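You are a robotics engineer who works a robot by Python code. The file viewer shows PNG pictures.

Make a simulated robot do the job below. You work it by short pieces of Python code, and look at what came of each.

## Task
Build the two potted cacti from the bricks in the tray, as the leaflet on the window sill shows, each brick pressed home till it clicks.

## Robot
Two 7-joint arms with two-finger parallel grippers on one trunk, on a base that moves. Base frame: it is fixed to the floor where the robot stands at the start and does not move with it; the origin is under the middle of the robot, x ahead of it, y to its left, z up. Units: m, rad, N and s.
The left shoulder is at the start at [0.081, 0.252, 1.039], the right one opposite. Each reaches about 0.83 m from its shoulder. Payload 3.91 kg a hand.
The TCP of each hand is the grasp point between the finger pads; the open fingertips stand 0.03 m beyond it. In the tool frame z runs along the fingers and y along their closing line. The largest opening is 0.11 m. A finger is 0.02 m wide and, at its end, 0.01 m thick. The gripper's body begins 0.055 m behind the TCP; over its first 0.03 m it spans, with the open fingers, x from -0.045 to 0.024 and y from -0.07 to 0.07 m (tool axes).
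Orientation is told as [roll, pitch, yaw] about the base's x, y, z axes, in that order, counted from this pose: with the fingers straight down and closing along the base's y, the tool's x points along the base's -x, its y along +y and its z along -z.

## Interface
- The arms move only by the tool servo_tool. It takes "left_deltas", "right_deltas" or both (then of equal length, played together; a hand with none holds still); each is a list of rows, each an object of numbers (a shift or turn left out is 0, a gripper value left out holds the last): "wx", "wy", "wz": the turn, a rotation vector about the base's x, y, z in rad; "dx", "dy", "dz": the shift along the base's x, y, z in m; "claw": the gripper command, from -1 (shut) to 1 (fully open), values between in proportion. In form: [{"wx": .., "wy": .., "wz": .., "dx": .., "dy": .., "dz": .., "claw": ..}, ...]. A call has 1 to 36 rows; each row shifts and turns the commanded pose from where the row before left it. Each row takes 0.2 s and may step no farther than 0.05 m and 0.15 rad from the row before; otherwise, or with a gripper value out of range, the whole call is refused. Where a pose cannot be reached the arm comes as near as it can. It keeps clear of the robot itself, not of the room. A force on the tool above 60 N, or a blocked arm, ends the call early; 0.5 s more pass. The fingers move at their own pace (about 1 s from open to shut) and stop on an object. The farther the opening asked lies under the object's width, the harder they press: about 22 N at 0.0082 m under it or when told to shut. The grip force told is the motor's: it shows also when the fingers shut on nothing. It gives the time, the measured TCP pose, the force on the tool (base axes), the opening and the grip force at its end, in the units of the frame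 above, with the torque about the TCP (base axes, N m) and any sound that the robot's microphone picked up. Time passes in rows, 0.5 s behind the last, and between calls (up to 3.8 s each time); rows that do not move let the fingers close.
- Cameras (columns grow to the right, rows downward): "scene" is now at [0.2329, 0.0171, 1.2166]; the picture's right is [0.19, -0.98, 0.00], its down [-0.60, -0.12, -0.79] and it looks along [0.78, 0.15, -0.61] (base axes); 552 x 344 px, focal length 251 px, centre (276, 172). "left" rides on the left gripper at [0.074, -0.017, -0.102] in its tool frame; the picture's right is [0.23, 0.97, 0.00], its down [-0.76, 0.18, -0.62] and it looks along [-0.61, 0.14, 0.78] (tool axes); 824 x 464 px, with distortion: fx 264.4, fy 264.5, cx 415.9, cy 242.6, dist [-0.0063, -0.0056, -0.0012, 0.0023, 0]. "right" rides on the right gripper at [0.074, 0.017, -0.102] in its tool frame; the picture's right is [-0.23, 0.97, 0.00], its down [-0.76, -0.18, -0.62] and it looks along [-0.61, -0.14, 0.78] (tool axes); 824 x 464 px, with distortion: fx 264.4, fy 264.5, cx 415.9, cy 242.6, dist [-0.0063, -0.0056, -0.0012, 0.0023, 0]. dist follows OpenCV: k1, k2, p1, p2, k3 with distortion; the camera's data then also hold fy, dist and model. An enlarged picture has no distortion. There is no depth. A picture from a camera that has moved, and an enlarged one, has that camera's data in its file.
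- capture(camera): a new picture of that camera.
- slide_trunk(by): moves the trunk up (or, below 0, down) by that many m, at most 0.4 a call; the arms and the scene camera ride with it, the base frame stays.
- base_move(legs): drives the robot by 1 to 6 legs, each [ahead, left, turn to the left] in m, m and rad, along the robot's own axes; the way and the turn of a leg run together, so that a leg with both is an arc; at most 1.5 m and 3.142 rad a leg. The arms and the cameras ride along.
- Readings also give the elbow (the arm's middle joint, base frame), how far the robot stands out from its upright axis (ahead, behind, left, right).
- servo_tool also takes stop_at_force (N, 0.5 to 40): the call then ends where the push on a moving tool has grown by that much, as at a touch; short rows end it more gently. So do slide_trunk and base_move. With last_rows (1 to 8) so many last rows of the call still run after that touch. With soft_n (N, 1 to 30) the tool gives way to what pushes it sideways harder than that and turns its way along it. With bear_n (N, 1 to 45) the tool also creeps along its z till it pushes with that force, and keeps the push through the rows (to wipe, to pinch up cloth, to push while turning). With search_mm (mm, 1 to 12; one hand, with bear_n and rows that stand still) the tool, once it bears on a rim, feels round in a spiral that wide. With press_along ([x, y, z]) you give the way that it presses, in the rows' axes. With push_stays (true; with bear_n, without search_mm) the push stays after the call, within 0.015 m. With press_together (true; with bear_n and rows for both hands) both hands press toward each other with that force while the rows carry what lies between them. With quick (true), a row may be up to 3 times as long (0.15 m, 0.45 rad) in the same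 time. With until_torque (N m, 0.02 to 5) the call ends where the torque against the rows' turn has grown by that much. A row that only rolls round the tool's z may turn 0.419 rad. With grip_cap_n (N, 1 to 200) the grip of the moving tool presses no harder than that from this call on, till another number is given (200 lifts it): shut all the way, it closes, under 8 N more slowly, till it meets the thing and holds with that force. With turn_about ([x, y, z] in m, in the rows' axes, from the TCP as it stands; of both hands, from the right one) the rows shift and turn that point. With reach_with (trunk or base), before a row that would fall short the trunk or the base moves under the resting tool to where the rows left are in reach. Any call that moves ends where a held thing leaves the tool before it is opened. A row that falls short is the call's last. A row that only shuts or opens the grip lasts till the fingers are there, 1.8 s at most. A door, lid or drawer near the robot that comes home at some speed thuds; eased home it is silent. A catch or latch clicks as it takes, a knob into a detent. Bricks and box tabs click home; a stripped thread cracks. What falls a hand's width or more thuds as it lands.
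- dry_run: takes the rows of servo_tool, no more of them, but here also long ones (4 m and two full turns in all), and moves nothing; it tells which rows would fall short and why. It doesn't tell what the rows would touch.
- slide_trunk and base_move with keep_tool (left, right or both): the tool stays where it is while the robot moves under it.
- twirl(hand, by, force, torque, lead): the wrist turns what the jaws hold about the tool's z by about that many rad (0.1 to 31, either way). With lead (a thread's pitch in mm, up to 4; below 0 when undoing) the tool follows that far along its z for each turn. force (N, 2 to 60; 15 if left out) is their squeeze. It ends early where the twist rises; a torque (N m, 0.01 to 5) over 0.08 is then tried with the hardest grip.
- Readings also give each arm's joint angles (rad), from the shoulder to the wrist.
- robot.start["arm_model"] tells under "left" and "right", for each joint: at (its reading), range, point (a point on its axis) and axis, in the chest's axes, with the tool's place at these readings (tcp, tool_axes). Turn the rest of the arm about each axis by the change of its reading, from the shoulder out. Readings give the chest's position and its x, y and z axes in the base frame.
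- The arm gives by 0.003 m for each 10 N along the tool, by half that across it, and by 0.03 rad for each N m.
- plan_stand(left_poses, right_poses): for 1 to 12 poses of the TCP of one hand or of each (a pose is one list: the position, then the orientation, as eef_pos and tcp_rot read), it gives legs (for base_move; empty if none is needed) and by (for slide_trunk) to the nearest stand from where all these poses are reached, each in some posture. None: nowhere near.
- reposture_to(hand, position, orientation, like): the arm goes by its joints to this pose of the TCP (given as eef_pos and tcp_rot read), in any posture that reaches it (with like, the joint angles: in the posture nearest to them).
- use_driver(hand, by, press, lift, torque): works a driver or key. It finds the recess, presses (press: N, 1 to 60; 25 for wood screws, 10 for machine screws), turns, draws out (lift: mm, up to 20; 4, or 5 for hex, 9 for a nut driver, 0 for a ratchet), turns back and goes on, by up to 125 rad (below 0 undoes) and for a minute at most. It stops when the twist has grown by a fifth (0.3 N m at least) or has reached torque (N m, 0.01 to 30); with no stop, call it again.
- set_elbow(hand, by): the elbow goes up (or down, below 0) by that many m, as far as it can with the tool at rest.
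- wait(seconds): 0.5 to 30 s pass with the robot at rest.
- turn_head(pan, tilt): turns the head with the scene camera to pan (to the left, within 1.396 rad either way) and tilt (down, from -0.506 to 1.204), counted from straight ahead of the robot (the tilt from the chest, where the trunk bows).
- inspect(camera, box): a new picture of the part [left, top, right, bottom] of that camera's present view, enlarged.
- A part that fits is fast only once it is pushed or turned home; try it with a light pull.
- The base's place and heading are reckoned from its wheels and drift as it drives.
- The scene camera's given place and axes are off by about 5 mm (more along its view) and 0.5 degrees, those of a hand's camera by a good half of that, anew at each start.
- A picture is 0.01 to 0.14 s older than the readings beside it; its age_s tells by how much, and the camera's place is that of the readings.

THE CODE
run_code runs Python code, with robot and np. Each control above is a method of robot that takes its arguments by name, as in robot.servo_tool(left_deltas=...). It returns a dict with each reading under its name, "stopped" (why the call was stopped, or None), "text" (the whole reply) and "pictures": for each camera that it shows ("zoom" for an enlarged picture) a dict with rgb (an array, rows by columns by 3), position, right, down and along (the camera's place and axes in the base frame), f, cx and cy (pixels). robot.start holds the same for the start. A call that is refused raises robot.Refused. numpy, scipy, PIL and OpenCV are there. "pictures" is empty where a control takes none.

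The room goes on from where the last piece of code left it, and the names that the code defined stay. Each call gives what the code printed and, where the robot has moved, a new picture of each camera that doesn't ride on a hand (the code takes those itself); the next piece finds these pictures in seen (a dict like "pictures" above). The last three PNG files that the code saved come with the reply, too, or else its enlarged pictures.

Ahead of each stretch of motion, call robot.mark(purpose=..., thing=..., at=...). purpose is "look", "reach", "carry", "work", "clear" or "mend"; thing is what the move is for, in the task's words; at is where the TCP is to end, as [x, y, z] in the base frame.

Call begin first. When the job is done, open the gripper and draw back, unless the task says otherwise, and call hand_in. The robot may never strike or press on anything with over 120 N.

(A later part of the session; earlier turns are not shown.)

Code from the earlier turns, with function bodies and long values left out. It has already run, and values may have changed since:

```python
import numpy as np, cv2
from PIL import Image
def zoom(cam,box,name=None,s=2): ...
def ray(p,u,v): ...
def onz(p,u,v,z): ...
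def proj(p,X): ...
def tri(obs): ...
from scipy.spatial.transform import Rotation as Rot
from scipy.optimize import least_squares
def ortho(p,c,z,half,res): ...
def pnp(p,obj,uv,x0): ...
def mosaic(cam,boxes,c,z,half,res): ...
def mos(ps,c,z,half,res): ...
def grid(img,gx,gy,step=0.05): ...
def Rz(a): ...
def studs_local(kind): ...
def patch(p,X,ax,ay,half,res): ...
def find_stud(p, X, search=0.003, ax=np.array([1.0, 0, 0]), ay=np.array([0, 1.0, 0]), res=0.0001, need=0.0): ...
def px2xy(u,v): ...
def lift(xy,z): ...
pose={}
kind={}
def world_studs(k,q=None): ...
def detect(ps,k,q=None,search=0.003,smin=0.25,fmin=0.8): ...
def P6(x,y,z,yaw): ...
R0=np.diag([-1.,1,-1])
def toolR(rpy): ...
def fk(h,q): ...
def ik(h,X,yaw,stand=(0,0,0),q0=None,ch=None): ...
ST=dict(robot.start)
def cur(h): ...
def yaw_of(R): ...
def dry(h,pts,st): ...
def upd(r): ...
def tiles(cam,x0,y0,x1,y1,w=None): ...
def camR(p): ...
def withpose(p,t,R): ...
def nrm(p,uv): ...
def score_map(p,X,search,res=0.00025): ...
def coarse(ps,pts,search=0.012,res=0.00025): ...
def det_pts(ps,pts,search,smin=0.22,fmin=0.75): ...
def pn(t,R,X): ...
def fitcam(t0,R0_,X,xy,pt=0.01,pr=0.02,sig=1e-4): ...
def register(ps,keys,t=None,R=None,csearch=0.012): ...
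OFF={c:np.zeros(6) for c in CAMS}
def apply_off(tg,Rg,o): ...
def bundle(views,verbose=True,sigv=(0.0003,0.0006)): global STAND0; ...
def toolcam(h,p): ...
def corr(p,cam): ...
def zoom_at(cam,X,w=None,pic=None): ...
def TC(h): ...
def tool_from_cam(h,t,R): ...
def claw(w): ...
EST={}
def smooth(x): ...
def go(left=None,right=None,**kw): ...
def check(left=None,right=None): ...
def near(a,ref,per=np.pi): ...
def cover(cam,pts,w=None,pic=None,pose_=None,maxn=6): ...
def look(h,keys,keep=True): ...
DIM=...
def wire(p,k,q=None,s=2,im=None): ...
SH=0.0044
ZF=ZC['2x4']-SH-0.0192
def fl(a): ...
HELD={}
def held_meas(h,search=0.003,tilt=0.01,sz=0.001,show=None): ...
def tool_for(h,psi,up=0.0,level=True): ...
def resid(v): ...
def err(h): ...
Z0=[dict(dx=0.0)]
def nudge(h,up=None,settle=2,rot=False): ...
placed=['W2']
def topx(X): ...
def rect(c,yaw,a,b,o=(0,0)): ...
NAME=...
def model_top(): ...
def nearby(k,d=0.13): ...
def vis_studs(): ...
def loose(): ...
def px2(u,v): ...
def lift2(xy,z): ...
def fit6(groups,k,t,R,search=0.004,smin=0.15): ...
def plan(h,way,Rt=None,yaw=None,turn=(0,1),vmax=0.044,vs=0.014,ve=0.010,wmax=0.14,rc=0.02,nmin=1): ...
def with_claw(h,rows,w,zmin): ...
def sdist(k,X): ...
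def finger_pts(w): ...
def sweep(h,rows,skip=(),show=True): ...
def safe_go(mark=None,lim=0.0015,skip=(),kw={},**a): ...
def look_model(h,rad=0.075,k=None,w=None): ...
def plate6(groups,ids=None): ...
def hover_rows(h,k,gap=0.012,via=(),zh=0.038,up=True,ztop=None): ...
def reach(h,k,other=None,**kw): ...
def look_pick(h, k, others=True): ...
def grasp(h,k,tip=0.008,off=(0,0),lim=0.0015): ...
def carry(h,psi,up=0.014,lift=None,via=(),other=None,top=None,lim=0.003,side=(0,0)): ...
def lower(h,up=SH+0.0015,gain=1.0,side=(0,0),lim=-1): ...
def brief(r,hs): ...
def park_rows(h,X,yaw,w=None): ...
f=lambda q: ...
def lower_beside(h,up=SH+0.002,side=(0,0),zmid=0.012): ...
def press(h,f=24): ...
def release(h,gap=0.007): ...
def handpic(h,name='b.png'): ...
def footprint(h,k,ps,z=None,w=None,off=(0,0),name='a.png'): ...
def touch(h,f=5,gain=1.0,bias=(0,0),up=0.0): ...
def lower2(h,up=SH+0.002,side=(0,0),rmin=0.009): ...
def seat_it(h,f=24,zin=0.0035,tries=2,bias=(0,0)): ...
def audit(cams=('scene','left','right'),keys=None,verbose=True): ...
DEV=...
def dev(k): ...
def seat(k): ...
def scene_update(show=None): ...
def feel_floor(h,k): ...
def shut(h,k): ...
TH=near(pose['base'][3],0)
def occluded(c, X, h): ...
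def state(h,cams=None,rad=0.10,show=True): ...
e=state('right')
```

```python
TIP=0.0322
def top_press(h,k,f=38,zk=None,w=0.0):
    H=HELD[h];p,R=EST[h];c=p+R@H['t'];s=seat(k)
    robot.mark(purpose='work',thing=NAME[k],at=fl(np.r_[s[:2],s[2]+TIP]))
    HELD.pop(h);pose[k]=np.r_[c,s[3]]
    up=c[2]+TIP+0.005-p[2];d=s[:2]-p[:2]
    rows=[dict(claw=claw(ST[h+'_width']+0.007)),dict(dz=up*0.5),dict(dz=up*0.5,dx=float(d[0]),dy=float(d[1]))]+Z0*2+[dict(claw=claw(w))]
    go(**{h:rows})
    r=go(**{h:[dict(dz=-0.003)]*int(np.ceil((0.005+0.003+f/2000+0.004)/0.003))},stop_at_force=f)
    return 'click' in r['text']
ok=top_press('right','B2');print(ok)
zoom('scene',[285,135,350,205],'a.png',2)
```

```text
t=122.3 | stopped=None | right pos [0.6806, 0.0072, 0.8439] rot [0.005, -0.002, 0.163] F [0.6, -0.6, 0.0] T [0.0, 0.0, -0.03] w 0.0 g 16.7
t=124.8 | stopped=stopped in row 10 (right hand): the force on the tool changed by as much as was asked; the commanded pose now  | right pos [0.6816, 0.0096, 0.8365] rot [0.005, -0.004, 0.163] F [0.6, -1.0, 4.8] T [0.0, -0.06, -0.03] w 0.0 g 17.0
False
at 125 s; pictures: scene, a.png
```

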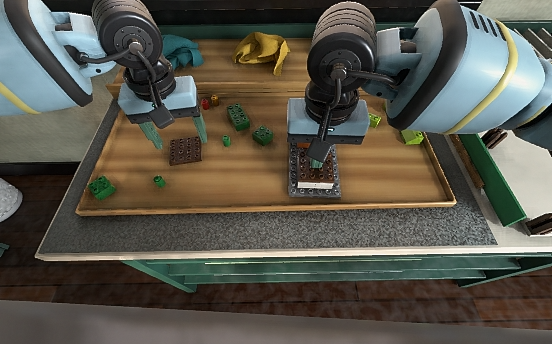

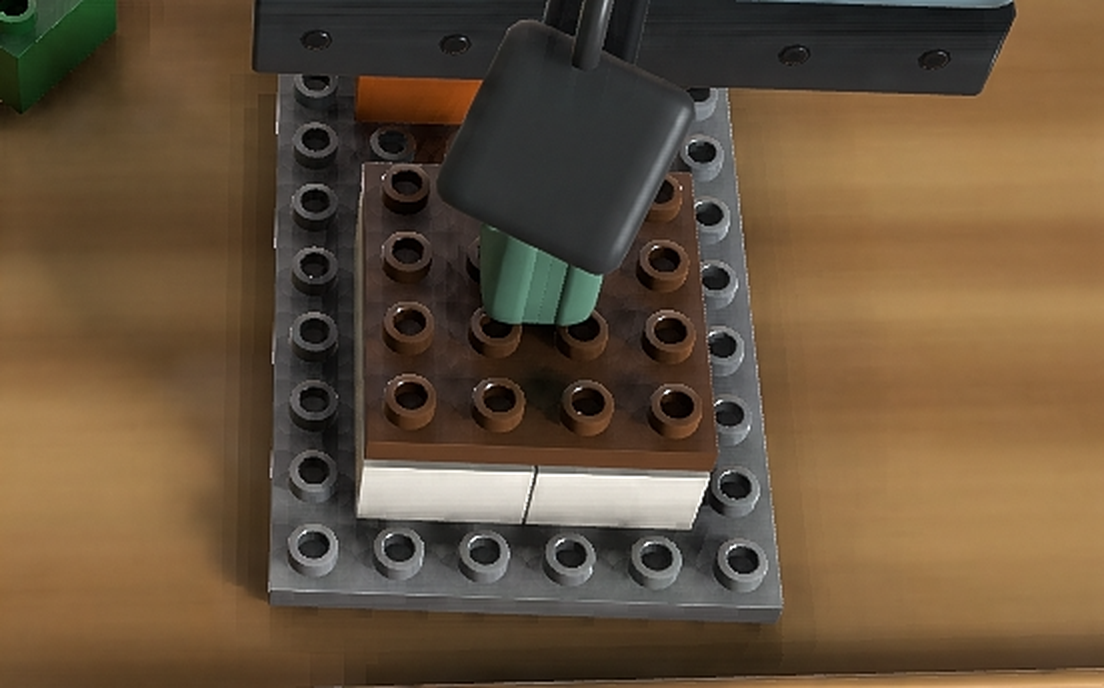

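```python
def measure(k,cams=('scene','right','left')):
    # pose of a free piece k relative to the model, from several cameras
    ids,pts=vis_studs();G=[];s=seat(k);inplaced=k in placed
    pts=pts[[i[0]!=k for i in ids]]
    if not inplaced: placed.append(k)
    old=pose[k].copy();pose[k]=s
    for c in cams:
        pic=robot.capture(camera=c)['pictures'][c];tg,Rg=apply_off(pic['position'],camR(pic),OFF[c])
        m=np.ones(len(pts),bool)
        for h in('left','right'): m&=~occluded(tg,pts,h)
        vp=pts[m&(np.linalg.norm(pts[:,:2]-s[:2],axis=1)<0.11)]
        if len(vp)<5: continue
        ps=cover(c,world_studs(k),w=80 if c=='scene' else 170,pic=pic,maxn=2)+cover(c,vp,w=92 if c=='scene' else 210,pic=pic,maxn=4)
        if not ps: continue
        t=tg-coarse([withpose(q,tg,Rg) for q in ps],vp,0.006);R=Rg
        for search,sig in((0.003,4e-4),(0.0012,1e-4)):
            D=det_pts([withpose(q,t,R) for q in ps],vp,search,smin=0.17,fmin=0.78)
            if len(D)<5: break
            t,R,e=fitcam(tg,Rg,vp[[d[0] for d in D]],np.array([d[1] for d in D]),sig=sig,pt=0.003,pr=0.003)
        else:
            G.append([withpose(q,t,R) for q in ps]);print(c,len(D),np.round(np.median(e)*1e3,2),end='; ')
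            if c!='scene' and np.linalg.norm(t-s[:3])<0.2: EST[c]=tool_from_cam(c,t,R)
    if not inplaced: placed.remove(k)
    pose[k]=old
    t,R,n,e=fit6(G,k,s[:3]+[0,0,0.001],Rz(s[3]),0.003);Rb=Rz(pose['base'][3])
    print(k,'vs seat mm',np.round(Rb.T@(t-s[:3])*1e3,2),'turn mrad (u,v,z)',np.round(Rb.T@Rot.from_matrix(R@Rz(s[3]).T).as_rotvec()*1e3,1),n,e);return t,R,G
t,R,G=measure('B2');Image.fromarray(G[1][0]['rgb']).save('a.png')
```

```text
scene 19 0.08; right 15 0.05; B2 vs seat mm [ 0.1  -0.04  2.86] turn mrad (u,v,z) [-5.8 10.   2.4] 26 0.027
at 125 s; pictures: a.png
```

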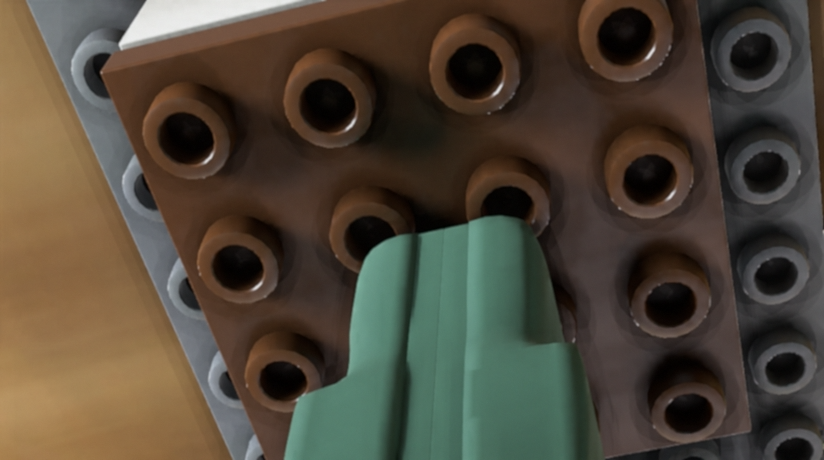

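```python
r=go(right=Z0*5,bear_n=45)
```

```text
t=125.9 | stopped=None | right pos [0.6814, 0.0088, 0.8351] rot [0.008, -0.009, 0.158] F [-0.3, -3.8, 40.9] T [-0.3, 0.25, 0.0] w 0.0 g 16.7 | heard: click
at 126 s; pictures: scene
```

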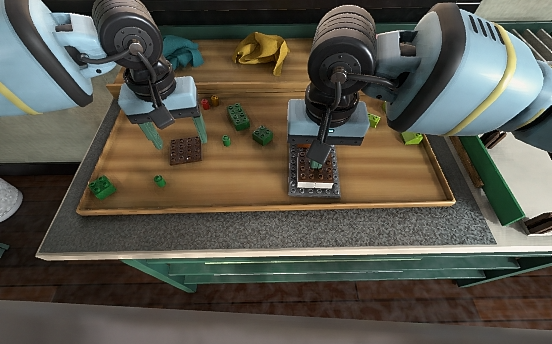

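```python
t,R,G=measure('B2');zoom('scene',[285,135,350,205],'a.png',2)
```

```text
scene 19 0.04; right 15 0.05; B2 vs seat mm [ 0.27 -0.05  1.01] turn mrad (u,v,z) [-11.8  10.1   3.3] 24 0.065
at 126 s; pictures: a.png
```

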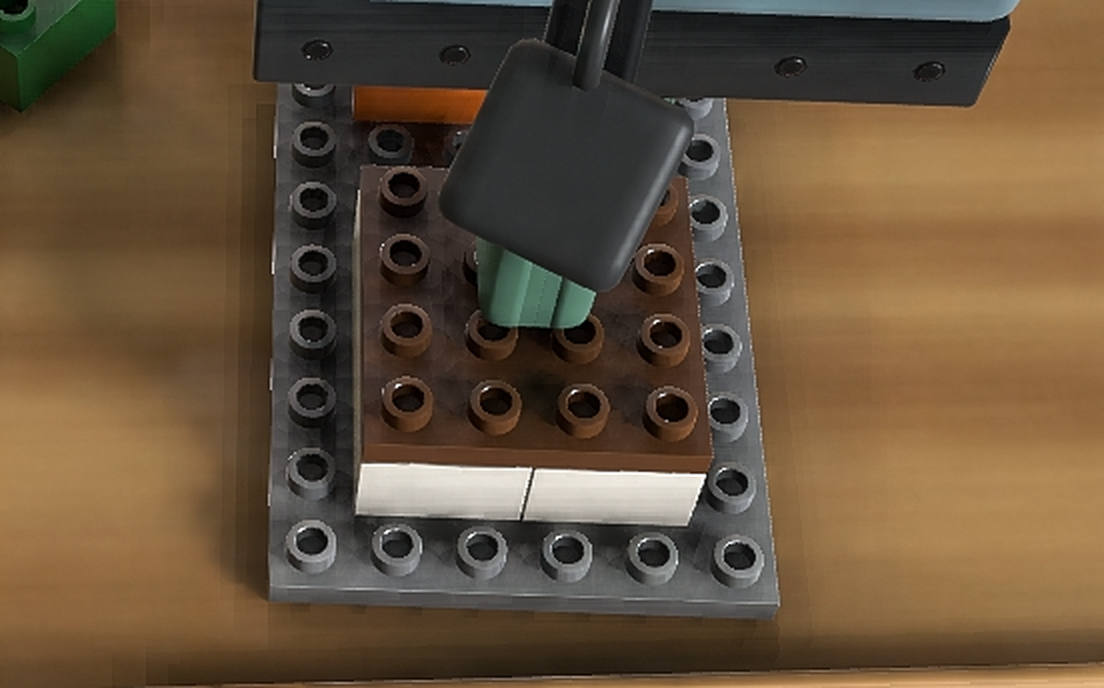

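```python
r=go(right=Z0*3,bear_n=45)
t,R,G=measure('B2');zoom('scene',[285,135,350,205],'a.png',2)
```

```text
t=126.7 | stopped=None | right pos [0.6815, 0.0089, 0.8351] rot [0.007, -0.008, 0.158] F [0.4, -2.6, 44.8] T [-0.27, 0.23, 0.01] w 0.0 g 16.1
scene 19 0.05; right 15 0.06; B2 vs seat mm [ 0.08 -0.08  0.26] turn mrad (u,v,z) [-5.4  5.7  3.2] 24 0.026
at 127 s; pictures: scene, a.png
```

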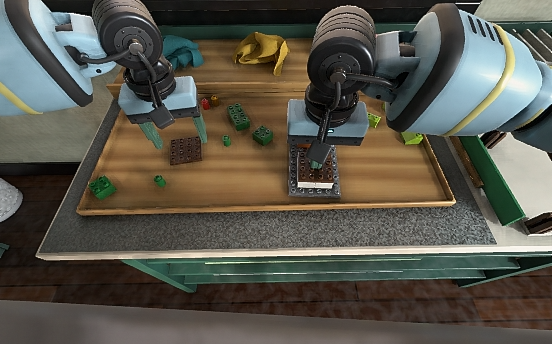

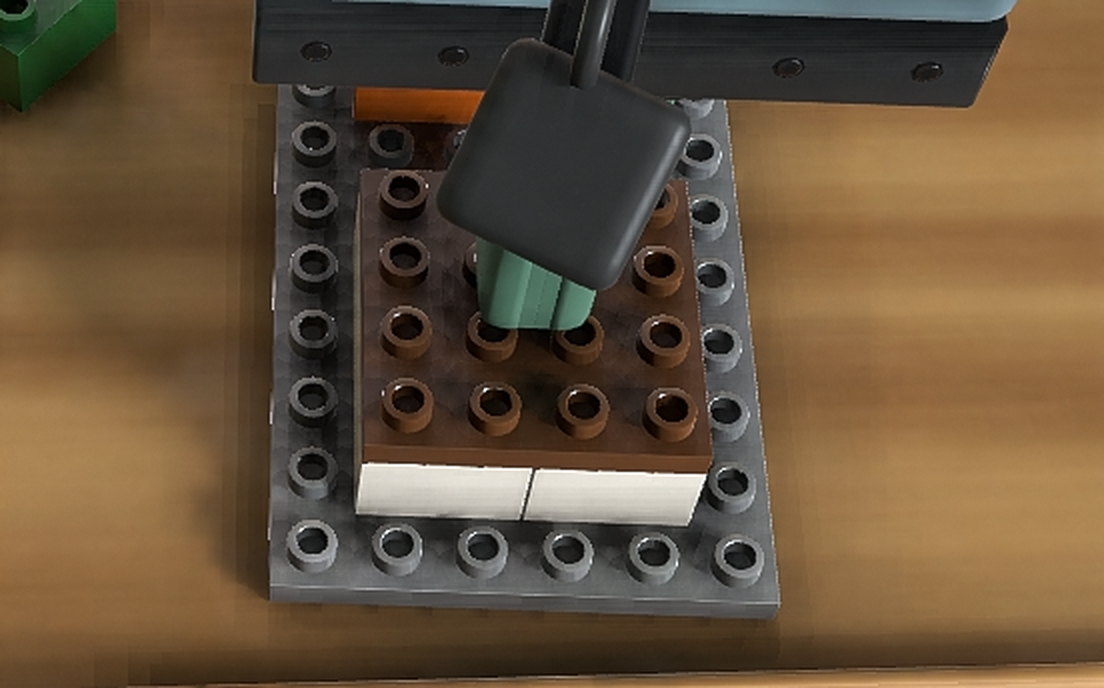

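```python
placed.append('B2');pose['B2']=seat('B2')
def after_bear(h,rows):
    d=max(0,ST[h+'_contact_force'][2])/2150
    return [dict(dz=d*0.5),dict(dz=d*0.5)],rows
h='right';pre,rows=after_bear(h,hover_rows(h,'S1',ztop=model_top(),via=[np.array([0.77,-0.06,model_top()+0.03+0.022])]))
print(sweep(h,rows),robot.dry_run(right_deltas=pre+rows)['text'])
robot.mark(purpose='reach',thing=NAME['S1'],at=fl(np.r_[pose['S1'][:2],ZF+0.036]))
go(right=pre+rows)
scene_update();ps=look_pick('right','S1');handpic('right')
```

```text
right 10 rows; clearance mm [('B2', np.float64(6.4), 0), ('W2', np.float64(12.7), 0), ('W1', np.float64(12.7), 0), ('S1', np.float64(15.7), 8)]
0.006354261737996247 every row is in reach
t=129.3 | stopped=None | right pos [0.8575, -0.0882, 0.834] rot [0.002, 0.011, -0.371] F [0.3, 0.6, -0.3] T [0.01, 0.0, 0.0] w 0.0763 g 0.0
scene on loose 46 med 0.05 vs given [ 0.7  0.8 -0.5] ; plate moved mm/mrad [ 0.15  0.14  0.   -6.03] dz 0.17 n 63 {'O3': (8, [0.01, 0.02]), 'O1': (8, [0.02, 0.02]), 'B2': (16, [-0.09, 0.05])}
n 12 4 med 0.07 piece moved [-0.   0.   0.   0.8] res 0.01 tool minus expected [-0.82  0.94  0.3 ] minus reading [-0.82  0.94  0.3 ]
at 129 s; pictures: scene, b.png
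```

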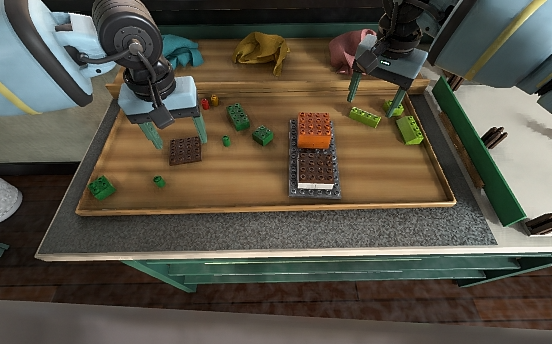

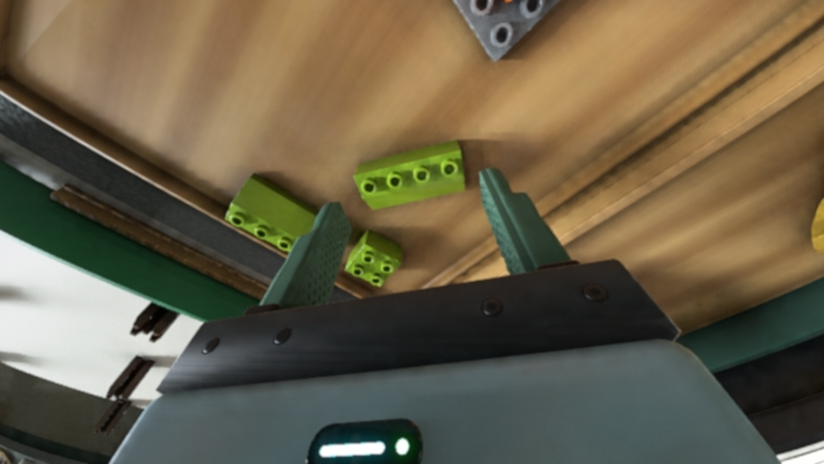

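```python
E_=dict(EST);measure('B2',cams=('scene','left'));EST.update(E_)
grasp('right','S1',tip=0.006,off=(0.0015,0))
held_meas('right')
TH=near(pose['base'][3],0)
carry('right',TH,up=0.013,top=seat('B2')[2]+0.008,via=[np.array([0.72,-0.075,ZF+0.03+0.062])])
e=state('right');handpic('right')
```

```text
scene 37 0.04; B2 vs seat mm [-0.19  0.02 -0.32] turn mrad (u,v,z) [-0.9  3.4  1. ] 16 0.015
right 5 rows; clearance mm [('S1', np.float64(6.0), 1), ('S2', np.float64(20.7), 1), ('Li', np.float64(24.9), 1), ('base', np.float64(39.6), 2)]
t=131.3 | stopped=None | right pos [0.856, -0.0876, 0.8023] rot [-0.004, 0.006, -0.369] F [0.3, 0.6, -0.5] T [-0.01, -0.01, -0.01] w 0.0628 g 22.2
held S1 n 4 err 0.04 t mm [-0.46 -0.46 12.77] rpy [-2.0000e-04 -5.5000e-03  1.5687e+00] change [ 1.  -0.5  0.3 -5.5 -0.2  2.1]
right 11 rows; clearance mm [('B2', np.float64(8.5), 9), ('W2', np.float64(14.8), 9), ('W1', np.float64(14.8), 9), ('O3', np.float64(17.9), 6)]
t=133.7 | stopped=None | right pos [0.6962, 0.0111, 0.8447] rot [-0.01, 0.002, 0.156] F [-1.2, -0.6, 0.2] T [0.01, 0.0, -0.03] w 0.0628 g 22.1
held S1 n 4 err 0.01 t mm [-0.28 -0.43 12.57] rpy [ 1.0000e-04 -2.3000e-03  1.5654e+00] change [ 0.2  0.  -0.2  3.1  0.4  3.3]
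views [('right', 21, 0), ('scene', 21, 4)] med 0.025 dt [-0.01 -0.    0.04] minus expected [ 1.44  0.44 -1.88] rot vs given [-0.3  1.4 -2.6]
brick vs seat (u,v,z) mm [-1.28 -0.15 11.28] tilt [0.0033 0.0096] yaw err -0.0083
at 134 s; pictures: scene, a.png, b.png
```

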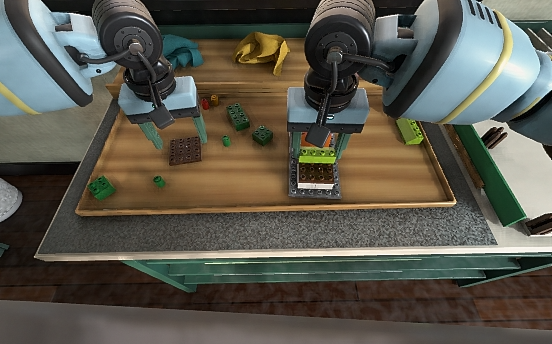

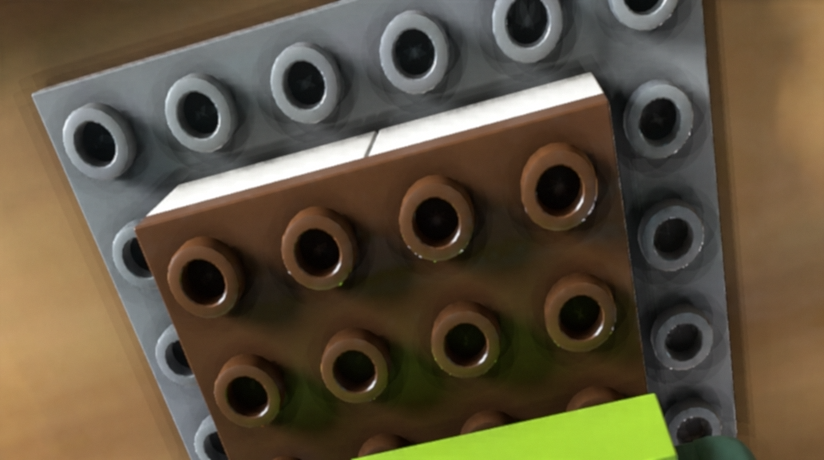

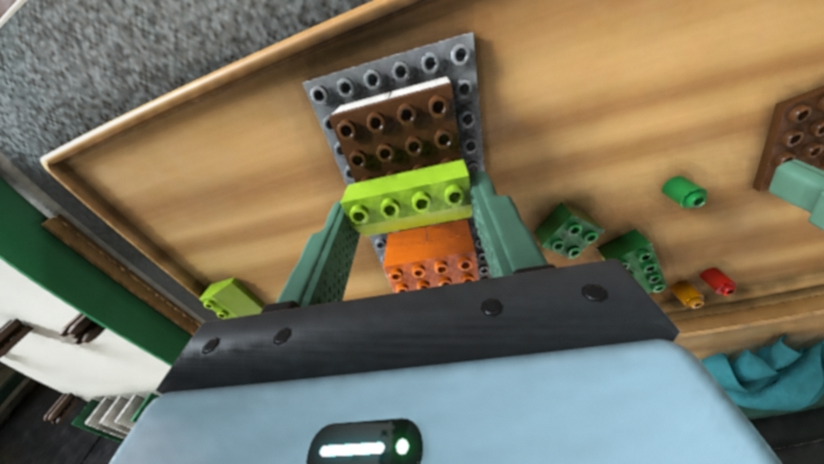

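```python
def seat_it(h,f=24,zin=0.0037,tries=3,bias=(0,0),gain=0.85):
    for i in range(tries):
        touch(h,bias=bias,up=0.0003 if i else -0.0003,gain=gain);e=state(h)
        if e[2]<zin:
            ok=press(h,f);e=state(h);print('CLICK' if ok else 'NO CLICK');return ok
        if np.abs(e[:2]-bias).max()<0.0004 or i==1: break
    print('NOT ENTERED');return False
lower2('right',side=(-0.0002,0));e=state('right')
ok=seat_it('right') if np.abs(e[:2]).max()<0.0025 else None
```

```text
t=134.6 | stopped=None | right pos [0.6952, 0.0103, 0.8419] rot [-0.012, -0.001, 0.163] F [-0.4, 0.9, -0.1] T [-0.01, 0.0, -0.02] w 0.0628 g 21.9
held S1 n 4 err 0.0 t mm [-0.28 -0.43 12.58] rpy [ 2.0000e-04 -1.7000e-03  1.5649e+00] change [ 0.   0.  -0.   0.7  0.1  0.4]
views [('right', 21, 0), ('scene', 21, 4)] med 0.029 dt [-0.01  0.    0.06] minus expected [-0.49 -0.1   1.  ] rot vs given [-1.3  0.1 -0.7]
brick vs seat (u,v,z) mm [ 0.24 -0.12  7.38] tilt [0.0021 0.0103] yaw err -0.0005
brick vs seat (u,v,z) mm [ 0.24 -0.12  7.38] tilt [0.0021 0.0103] yaw err -0.0005
t=136.4 | stopped=stopped in row 6 (right hand): the force on the tool changed by as much as was asked; the commanded pose now l | right pos [0.6954, 0.0102, 0.8366] rot [-0.01, -0.001, 0.163] F [0.0, 0.1, 0.3] T [-0.02, 0.0, -0.04] w 0.0628 g 21.6
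held S1 n 4 err 0.01 t mm [-0.28 -0.43 12.58] rpy [ 3.0000e-04 -1.8000e-03  1.5648e+00] change [ 0.  -0.  -0.1 -0.1  0.1  0.1]
views [('right', 19, 0), ('scene', 21, 4)] med 0.023 dt [-0.    0.   -0.01] minus expected [0.16 0.62 0.86] rot vs given [-0.5  1.7 -1.3]
brick vs seat (u,v,z) mm [-0.2  -0.08  3.12] tilt [0.002  0.0095] yaw err -0.0015
t=138.2 | stopped=stopped in row 7 (right hand): the force on the tool changed by as much as was asked; the commanded pose now l | right pos [0.6965, 0.0106, 0.8338] rot [-0.005, -0.001, 0.162] F [0.1, 0.3, 2.1] T [0.13, -0.01, 0.0] w 0.0628 g 21.7 | heard: click
held S1 n 4 err 0.01 t mm [-0.29 -0.46 12.05] rpy [ 1.3000e-03 -3.5000e-03  1.5642e+00] change [-0.  -0.  -0.5 -1.8  0.9  0.6]
views [('right', 18, 0), ('scene', 21, 4)] med 0.021 dt [-0.01  0.    0.01] minus expected [-0.94  0.13 -0.11] rot vs given [-2.1  1.   0. ]
brick vs seat (u,v,z) mm [-0.23  0.   -0.13] tilt [0.0017 0.0049] yaw err -0.0016
CLICK
at 138 s; pictures: scene, a.png
```

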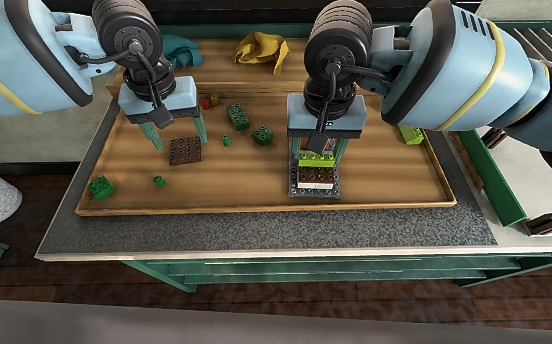

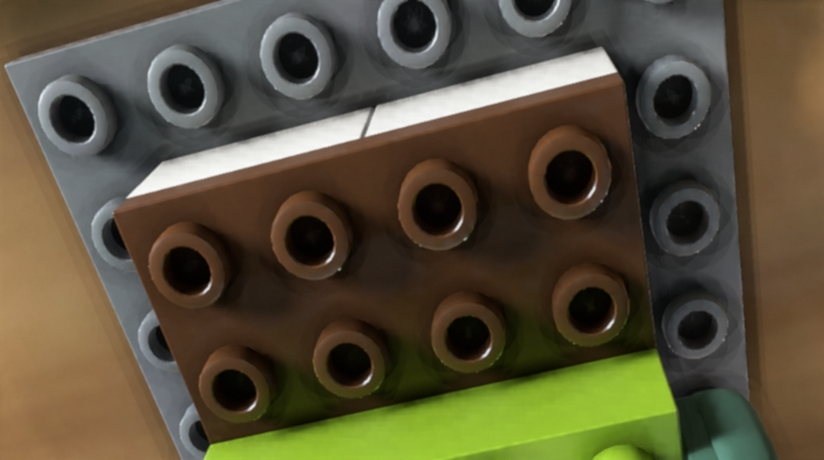

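```python
release('right');reach('right','S2',gap=0.009,via=[np.array([0.75,-0.10,model_top()+0.03+0.022])]);scene_update();ps=look_pick('right','S2');handpic('right')
ex=[withpose(zoom('right',[230,60,570,250]),ps[0]['position'],camR(ps[0]))]
footprint('right','S2',ex,z=ZF+0.0192)
```

```text
t=138.9 | stopped=None | right pos [0.697, 0.01, 0.8326] rot [-0.005, -0.001, 0.162] F [0.6, -0.4, -1.2] T [0.0, -0.01, -0.04] w 0.0706 g 0.1
right 14 rows; clearance mm [('S1', np.float64(2.9), 0), ('B2', np.float64(6.3), 0), ('W1', np.float64(12.1), 0), ('W2', np.float64(12.5), 0)]
t=142.1 | stopped=None | right pos [0.8316, -0.1793, 0.8336] rot [0.003, 0.001, -1.285] F [-0.7, 0.0, 0.2] T [0.0, -0.01, -0.01] w 0.0728 g 0.1
scene on loose 43 med 0.06 vs given [ 0.7  0.7 -0.4] ; plate moved mm/mrad [ 0.14 -0.22  0.    1.77] dz 0.23 n 57 {'O3': (8, [0.04, 0.01]), 'O1': (8, [0.03, 0.02]), 'B2': (8, [0.02, 0.01]), 'S1': (4, [-0.18, 0.0])}
n 8 4 med 0.04 piece moved [ 0.  -0.   0.  -0.1] res 0.02 tool minus expected [ 0.55  0.56 -0.06] minus reading [-0.58  1.05  0.89]
at 142 s; pictures: scene, b.png, a.png
```

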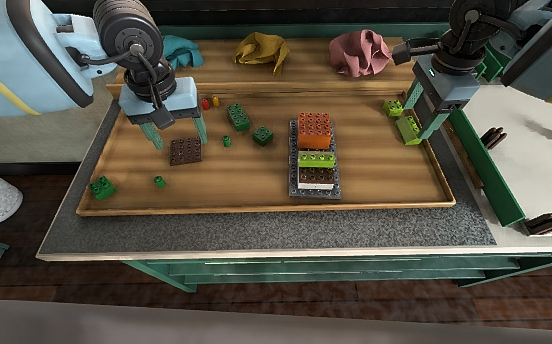

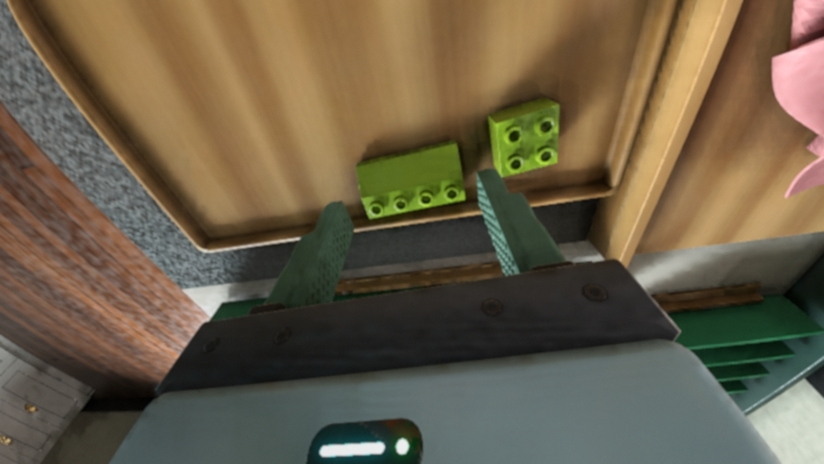

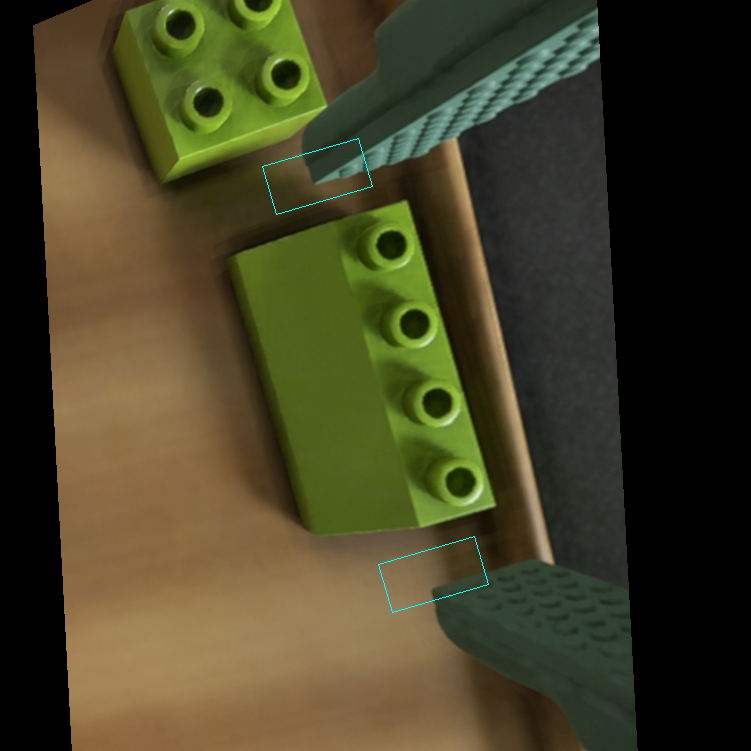

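```python
grasp('right','S2',tip=0.006,off=(-0.0015,0))
held_meas('right')
TH=near(pose['base'][3],0)
carry('right',TH,up=0.012,side=(0.007,0),top=seat('S1')[2]+0.004,via=[np.array([0.70,-0.10,ZF+0.03+0.07])],lim=0.004)
e=state('right');handpic('right')
```

```text
right 5 rows; clearance mm [('S2', np.float64(4.4), 1), ('Li', np.float64(6.6), 1), ('O4', np.float64(163.0), 2)]
t=144.0 | stopped=None | right pos [0.8295, -0.1798, 0.8012] rot [0.001, -0.001, -1.284] F [-0.5, -0.7, -0.2] T [-0.01, 0.04, -0.02] w 0.0629 g 22.2
held S2 n 4 err 0.02 t mm [ 0.57 -0.29 11.38] rpy [ 8.0000e-04 -3.0000e-03 -1.5746e+00] change [-0.9 -0.3 -1.1  3.  -0.8  3.8]
right 16 rows; clearance mm [('S1', np.float64(7.2), 14), ('B2', np.float64(7.5), 14), ('Li', np.float64(11.6), 0), ('W2', np.float64(13.8), 14)]
t=147.4 | stopped=None | right pos [0.655, 0.0033, 0.8441] rot [0.006, 0.002, 0.164] F [0.4, -0.2, 0.0] T [0.01, 0.0, 0.01] w 0.0629 g 22.0
held S2 n 4 err 0.04 t mm [ 0.68 -0.39 11.36] rpy [ 8.0000e-04  9.2000e-03 -1.5625e+00] change [  0.1  -0.1  -0.  -12.2  -0.  -12.1]
views [('right', 11, 0), ('scene', 7, 1)] med 0.034 dt [ 0.    0.01 -0.01] minus expected [-2.29 -1.63 -2.3 ] rot vs given [ 0.6  1.1 -0.4]
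brick vs seat (u,v,z) mm [9.67 1.32 9.74] tilt [-0.0035  0.0137] yaw err 0.0118
at 147 s; pictures: scene, a.png, b.png
```

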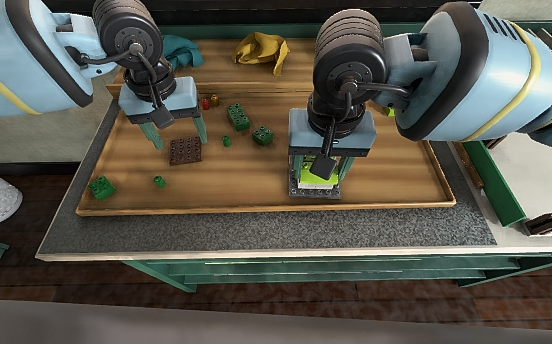

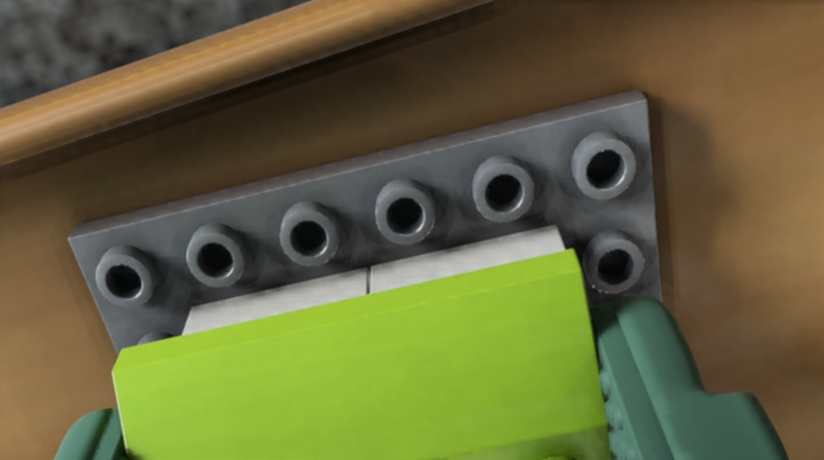

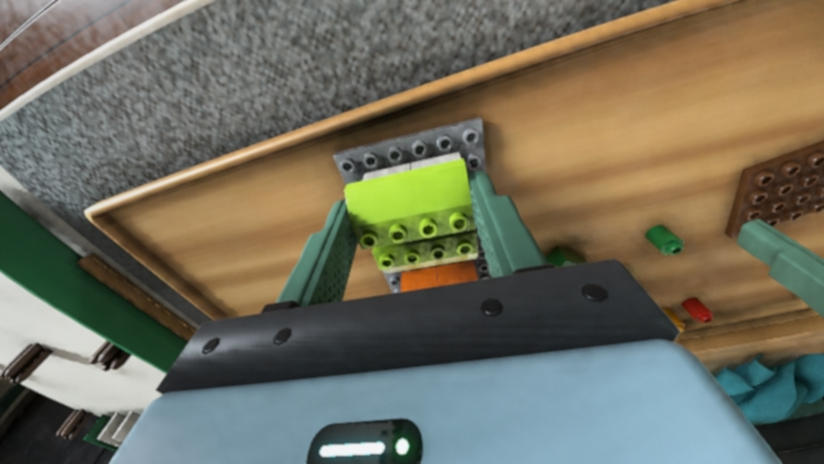

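```python
HELD['right']['R']=R0@Rot.from_euler('xyz',[0,-0.001,-np.pi/2]).as_matrix()
_hm=held_meas
def held_meas(h,search=0.003,tilt=0.01,sz=0.001,show=None):
    if kind[HELD[h]['k']]=='slope': tilt=0.0015
    if kind[HELD[h]['k']]=='2x2': tilt=min(tilt,0.006)
    return _hm(h,search,tilt,sz,show)
e=state('right')
lower2('right',side=(0.0003,0));e=state('right')
ok=seat_it('right') if np.abs(e[:2]).max()<0.0025 else None
```

```text
held S2 n 4 err 0.06 t mm [ 0.54 -0.34 11.55] rpy [-0.0000e+00 -8.0000e-04 -1.5694e+00] change [-0.1  0.   0.2 -0.2  0.  -1.4]
views [('right', 11, 0), ('scene', 7, 1)] med 0.032 dt [-0.    0.   -0.01] minus expected [ 0.   -0.01 -0.  ] rot vs given [ 0.7  1.2 -0.3]
brick vs seat (u,v,z) mm [9.53 1.29 9.55] tilt [-0.0044  0.0038] yaw err 0.0049
t=148.4 | stopped=None | right pos [0.6664, 0.0052, 0.8409] rot [0.006, 0.002, 0.164] F [0.2, 0.3, -0.1] T [0.0, -0.02, -0.01] w 0.0629 g 22.3
held S2 n 4 err 0.06 t mm [ 0.53 -0.33 11.56] rpy [-0.0000e+00 -7.0000e-04 -1.5695e+00] change [-0.   0.   0.  -0.2  0.   0. ]
views [('right', 11, 0), ('scene', 10, 1)] med 0.036 dt [ 0.    0.   -0.01] minus expected [0.82 0.32 1.7 ] rot vs given [ 2.2 -0.2 -0.8]
brick vs seat (u,v,z) mm [-0.67 -0.15  8.08] tilt [-0.0004  0.0048] yaw err 0.0047
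brick vs seat (u,v,z) mm [-0.67 -0.15  8.08] tilt [-0.0004  0.0048] yaw err 0.0047
t=150.2 | stopped=stopped in row 6 (right hand): the force on the tool changed by as much as was asked; the commanded pose now l | right pos [0.6652, 0.0051, 0.8364] rot [0.006, 0.002, 0.164] F [0.6, 0.7, 0.7] T [0.01, -0.05, 0.05] w 0.0629 g 21.7
held S2 n 4 err 0.07 t mm [ 0.54 -0.33 11.55] rpy [-0.0000e+00 -5.0000e-04 -1.5692e+00] change [ 0.  -0.  -0.  -0.2  0.  -0.3]
views [('right', 11, 0), ('scene', 8, 1)] med 0.022 dt [ 0.    0.01 -0.01] minus expected [ 0.14 -0.07 -0.39] rot vs given [ 1.1 -0.1 -1.4]
brick vs seat (u,v,z) mm [-0.52  0.25  2.71] tilt [-0.002   0.0051] yaw err 0.0048
t=151.9 | stopped=stopped in row 6 (right hand): the force on the tool changed by as much as was asked; the commanded pose now l | right pos [0.6659, 0.0052, 0.832] rot [0.006, 0.002, 0.163] F [0.3, 0.6, 3.8] T [-0.01, 0.08, 0.03] w 0.0629 g 21.8 | heard: click
held S2 n 4 err 0.05 t mm [ 0.59 -0.29 11.07] rpy [ 0.0000e+00 -4.0000e-04 -1.5666e+00] change [ 0.   0.  -0.5 -0.1 -0.  -2.6]
views [('right', 11, 0), ('scene', 8, 1)] med 0.024 dt [ 0.    0.   -0.01] minus expected [-0.69 -0.1   0.43] rot vs given [ 1.4 -0.1  0.4]
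brick vs seat (u,v,z) mm [-0.38  0.12 -0.4 ] tilt [-0.0001  0.005 ] yaw err 0.006
CLICK
at 152 s; pictures: scene, a.png
```

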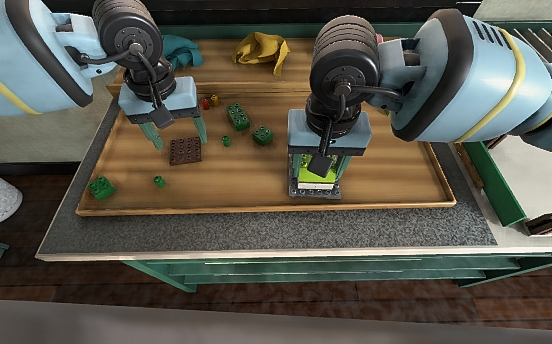

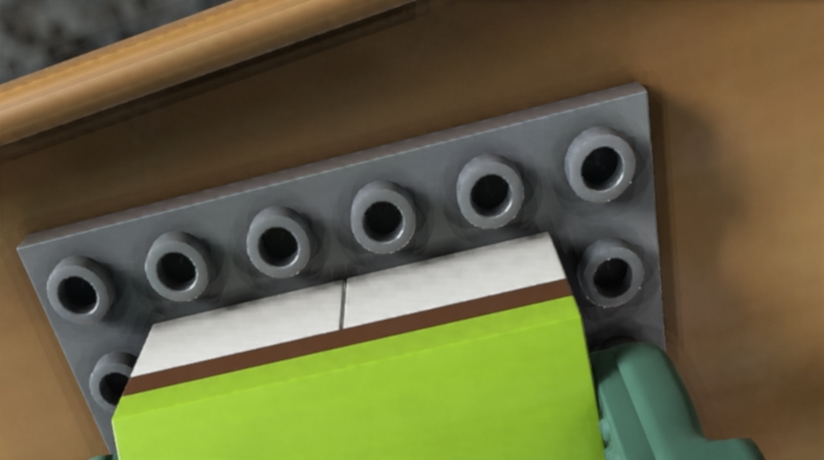

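```python
release('right');reach('right','Li',gap=0.011,zh=0.042,via=[np.array([0.73,-0.10,model_top()+0.03+0.022])]);scene_update()
ps=look_pick('left','B1')
ps=feel_floor('left','B1');handpic('left')
```

```text
t=152.6 | stopped=None | right pos [0.6645, 0.0057, 0.833] rot [0.006, 0.002, 0.163] F [0.7, 0.5, 0.5] T [-0.02, 0.0, 0.01] w 0.0708 g 0.0
right 12 rows; clearance mm [('S2', np.float64(3.1), 0), ('B2', np.float64(4.9), 0), ('S1', np.float64(6.0), 0), ('W2', np.float64(10.6), 0)]
t=155.3 | stopped=None | right pos [0.8919, -0.1491, 0.8395] rot [-0.001, 0.004, 0.348] F [0.0, -0.6, 0.1] T [0.03, 0.03, -0.02] w 0.0427 g 0.1
scene on loose 39 med 0.05 vs given [ 0.8  0.7 -0.6] ; plate moved mm/mrad [-1.4   0.09  0.    0.12] dz 0.11 n 52 {'O3': (8, [0.02, 0.01]), 'O1': (8, [0.04, 0.0]), 'S1': (4, [0.02, -0.01]), 'S2': (4, [-0.1, -0.0])}
n 18 16 med 0.05 piece moved [0.  0.  0.  0.1] res 0.09 tool minus expected [ 1.23 -0.27 -0.62] minus reading [ 0.03 -0.16  0.03]
left 8 rows; clearance mm [('B1', np.float64(5.9), 1), ('Rg2', np.float64(24.5), 7), ('Rg1', np.float64(53.4), 1), ('G8', np.float64(61.6), 7)]
t=157.7 | stopped=stopped in row 6 (left hand): the force on the tool changed by as much as was asked; the commanded pose now li | left pos [0.6883, 0.2774, 0.7992] rot [0.001, -0.002, 0.392] F [-1.6, 0.0, 0.3] T [-0.01, -0.01, -0.05] w 0.0759 g 0.0
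n 17 16 med 0.07 piece moved [ 0.  -0.   0.   0.9] res 0.17 tool minus expected [ 0.15 -1.28 -0.04] minus reading [ 0.15 -1.28 -0.04]
tip over floor mm 2.6072769057560174
at 158 s; pictures: scene, b.png
```

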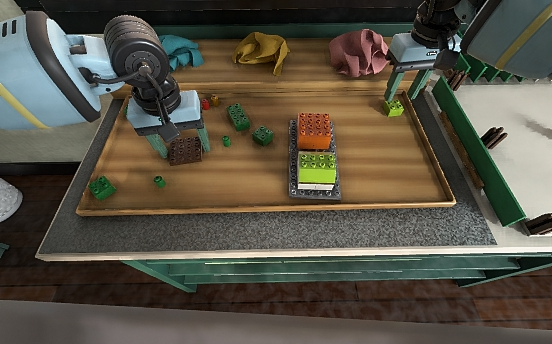

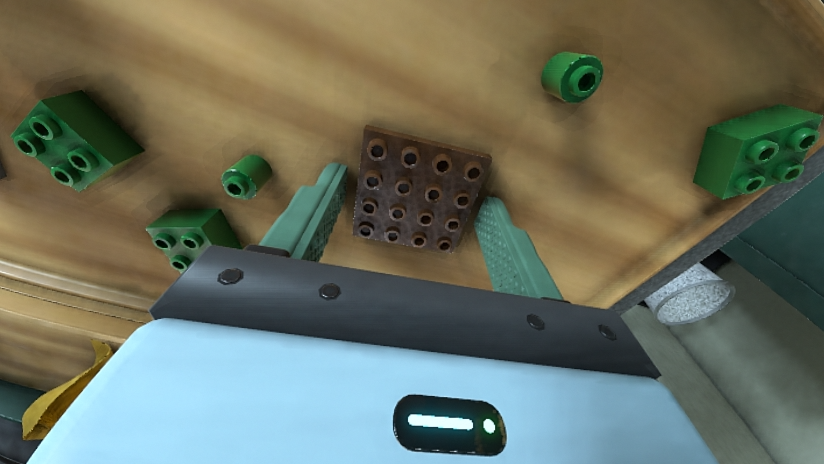

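```python
shut('left','B1');held_meas('left')
TH=near(pose['base'][3],0)
carry('left',TH,up=0.013,top=seat('O1')[2],lift=ZF+0.03+0.06,lim=0.004)
e=state('left');handpic('left')
```

```text
t=158.8 | stopped=None | left pos [0.6875, 0.279, 0.7989] rot [0.001, -0.002, 0.392] F [0.2, 0.2, -0.8] T [0.02, -0.05, -0.01] w 0.0628 g 22.2
held B1 n 16 err 0.1 t mm [-0.2   0.11 22.01] rpy [7.0000e-04 7.7000e-03 3.1389e+00] change [-0.1  0.1 -0.1 -2.7 -8.7  0.2]
left 12 rows; clearance mm [('O3', np.float64(8.5), 10), ('O1', np.float64(8.5), 10), ('S1', np.float64(24.9), 7), ('O2', np.float64(27.6), 10)]
t=161.4 | stopped=None | left pos [0.7742, 0.0246, 0.8569] rot [0.001, 0.013, 0.159] F [0.6, 0.5, 0.2] T [0.02, 0.0, -0.01] w 0.0628 g 22.3
held B1 n 16 err 0.1 t mm [-0.24  0.13 22.03] rpy [-2.1000e-03  8.6000e-03  3.1401e+00] change [-0.   0.   0.  -2.8 -0.9 -1.2]
views [('left', 16, 0), ('scene', 13, 16)] med 0.039 dt [ 0.04 -0.01 -0.13] minus expected [ 1.13  2.39 -0.43] rot vs given [-4.3  7.3 -2.9]
brick vs seat (u,v,z) mm [-1.24 -2.14 12.69] tilt [-0.0005 -0.0105] yaw err -0.003
at 161 s; pictures: scene, a.png, b.png
```

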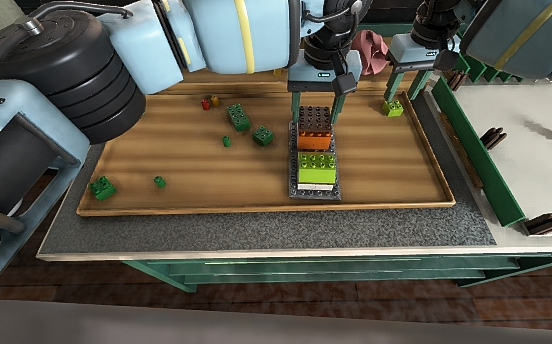

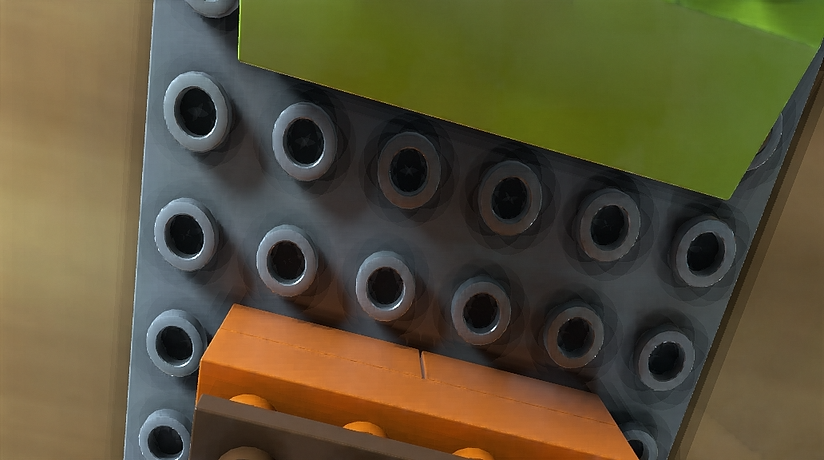

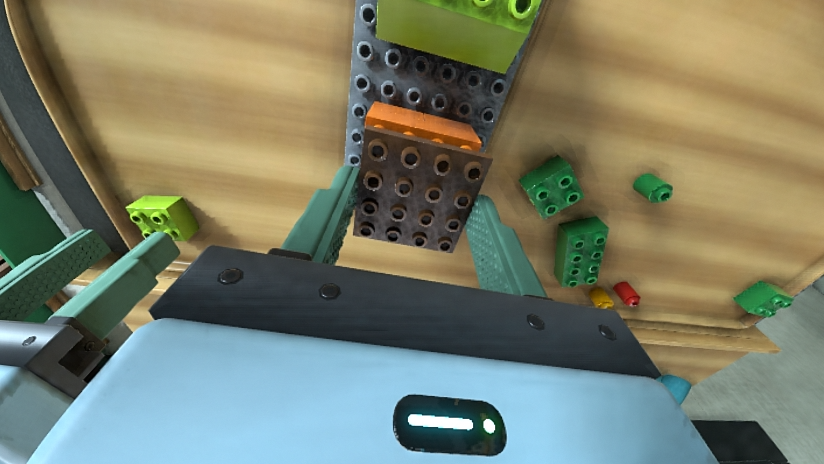

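```python
lower2('left');e=state('left')
for i in range(2):
    touch('left',f=8,gain=0.85,up=0.0003 if i else -0.0003);e=state('left')
    if e[2]<0.0037: print('ENTERED');break
```

```text
t=162.3 | stopped=None | left pos [0.7727, 0.0212, 0.8498] rot [0.001, 0.013, 0.159] F [-0.3, 0.2, -0.2] T [0.01, 0.01, -0.01] w 0.0628 g 21.5
held B1 n 16 err 0.11 t mm [-0.24  0.12 22.04] rpy [-1.9000e-03  8.7000e-03  3.1401e+00] change [-0.   0.   0.1  0.2 -0.   0. ]
views [('left', 14, 0), ('scene', 12, 16)] med 0.038 dt [ 0.06 -0.04 -0.11] minus expected [-1.66 -1.07 -0.17] rot vs given [-1.1  5.4 -1.1]
brick vs seat (u,v,z) mm [1.74 0.81 6.2 ] tilt [-0.0016 -0.0096] yaw err -0.0032
brick vs seat (u,v,z) mm [1.74 0.81 6.2 ] tilt [-0.0016 -0.0096] yaw err -0.0032
t=163.9 | stopped=stopped in row 6 (left hand): the force on the tool changed by as much as was asked; the commanded pose now li | left pos [0.7733, 0.0216, 0.8473] rot [0.002, 0.002, 0.159] F [-0.2, -0.9, 0.9] T [0.02, 0.01, 0.02] w 0.0628 g 22.4
held B1 n 16 err 0.1 t mm [-0.2   0.11 21.98] rpy [-1.50e-03  1.25e-02  3.14e+00] change [-0.   0.   0.1  0.4 -3.9  0.1]
views [('left', 15, 0), ('scene', 12, 16)] med 0.038 dt [ 0.05 -0.03 -0.09] minus expected [-0.04 -0.34  0.53] rot vs given [-2.3  4.6  1.2]
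brick vs seat (u,v,z) mm [0.47 1.35 4.17] tilt [-0.0028  0.0065] yaw err -0.0026
brick vs seat (u,v,z) mm [0.47 1.35 4.17] tilt [-0.0028  0.0065] yaw err -0.0026
t=165.4 | stopped=stopped in row 5 (left hand): the force on the tool changed by as much as was asked; the commanded pose now li | left pos [0.7738, 0.0228, 0.8482] rot [0.0, 0.009, 0.159] F [0.8, 0.4, 0.4] T [-0.01, -0.01, 0.0] w 0.0628 g 21.5
held B1 n 16 err 0.11 t mm [-0.18  0.11 21.97] rpy [-1.6000e-03  1.3800e-02  3.1399e+00] change [-0.   0.   0.1 -0.1 -1.3  0.1]
views [('left', 15, 0), ('scene', 12, 16)] med 0.039 dt [ 0.04 -0.03 -0.09] minus expected [-0.15 -0.24 -0.49] rot vs given [-2.   3.7  1. ]
brick vs seat (u,v,z) mm [0.09 0.17 4.06] tilt [-0.0014 -0.0011] yaw err -0.0018
at 165 s; pictures: scene, a.png
```

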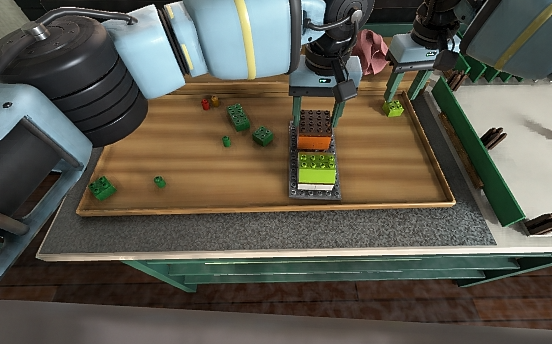

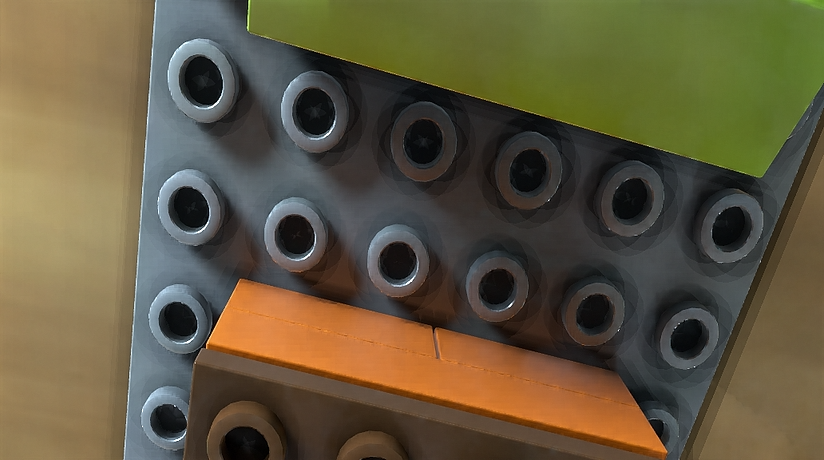

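```python
E_=dict(EST);t,R,G=measure('B1');EST.update(E_)
z1=zoom_at('scene',seat('B1')[:3]+[-0.02,0,-0.02],w=60);z2=zoom_at('right',seat('B1')[:3]+[0,-0.02,-0.02],w=200)
Image.fromarray(z1['rgb']).resize((1104,688),Image.LANCZOS).save('a.png');Image.fromarray(z2['rgb']).save('b.png');print(DEV)
```

```text
scene 16 0.04; right 6 0.06; left 14 0.08; B1 vs seat mm [0.49 0.13 4.44] turn mrad (u,v,z) [-0.  -4.7 -2.5] 32 0.04
{'W2': array([-3.e-05, -8.e-05]), 'W1': array([2.e-05, 0.e+00]), 'O4': array([-5.0e-05, -1.4e-04]), 'O2': array([-5.e-05, -2.e-04]), 'O3': array([-1.79054988e-04, -7.48156654e-05]), 'O1': array([-1.74191388e-04, -9.01037692e-05]), 'B2': array([-9.53853815e-05,  1.25814768e-05]), 'S1': array([-2.70451993e-04,  1.25892985e-05]), 'S2': array([-1.97158630e-04,  1.20537191e-05])}
at 165 s; pictures: a.png, b.png
```

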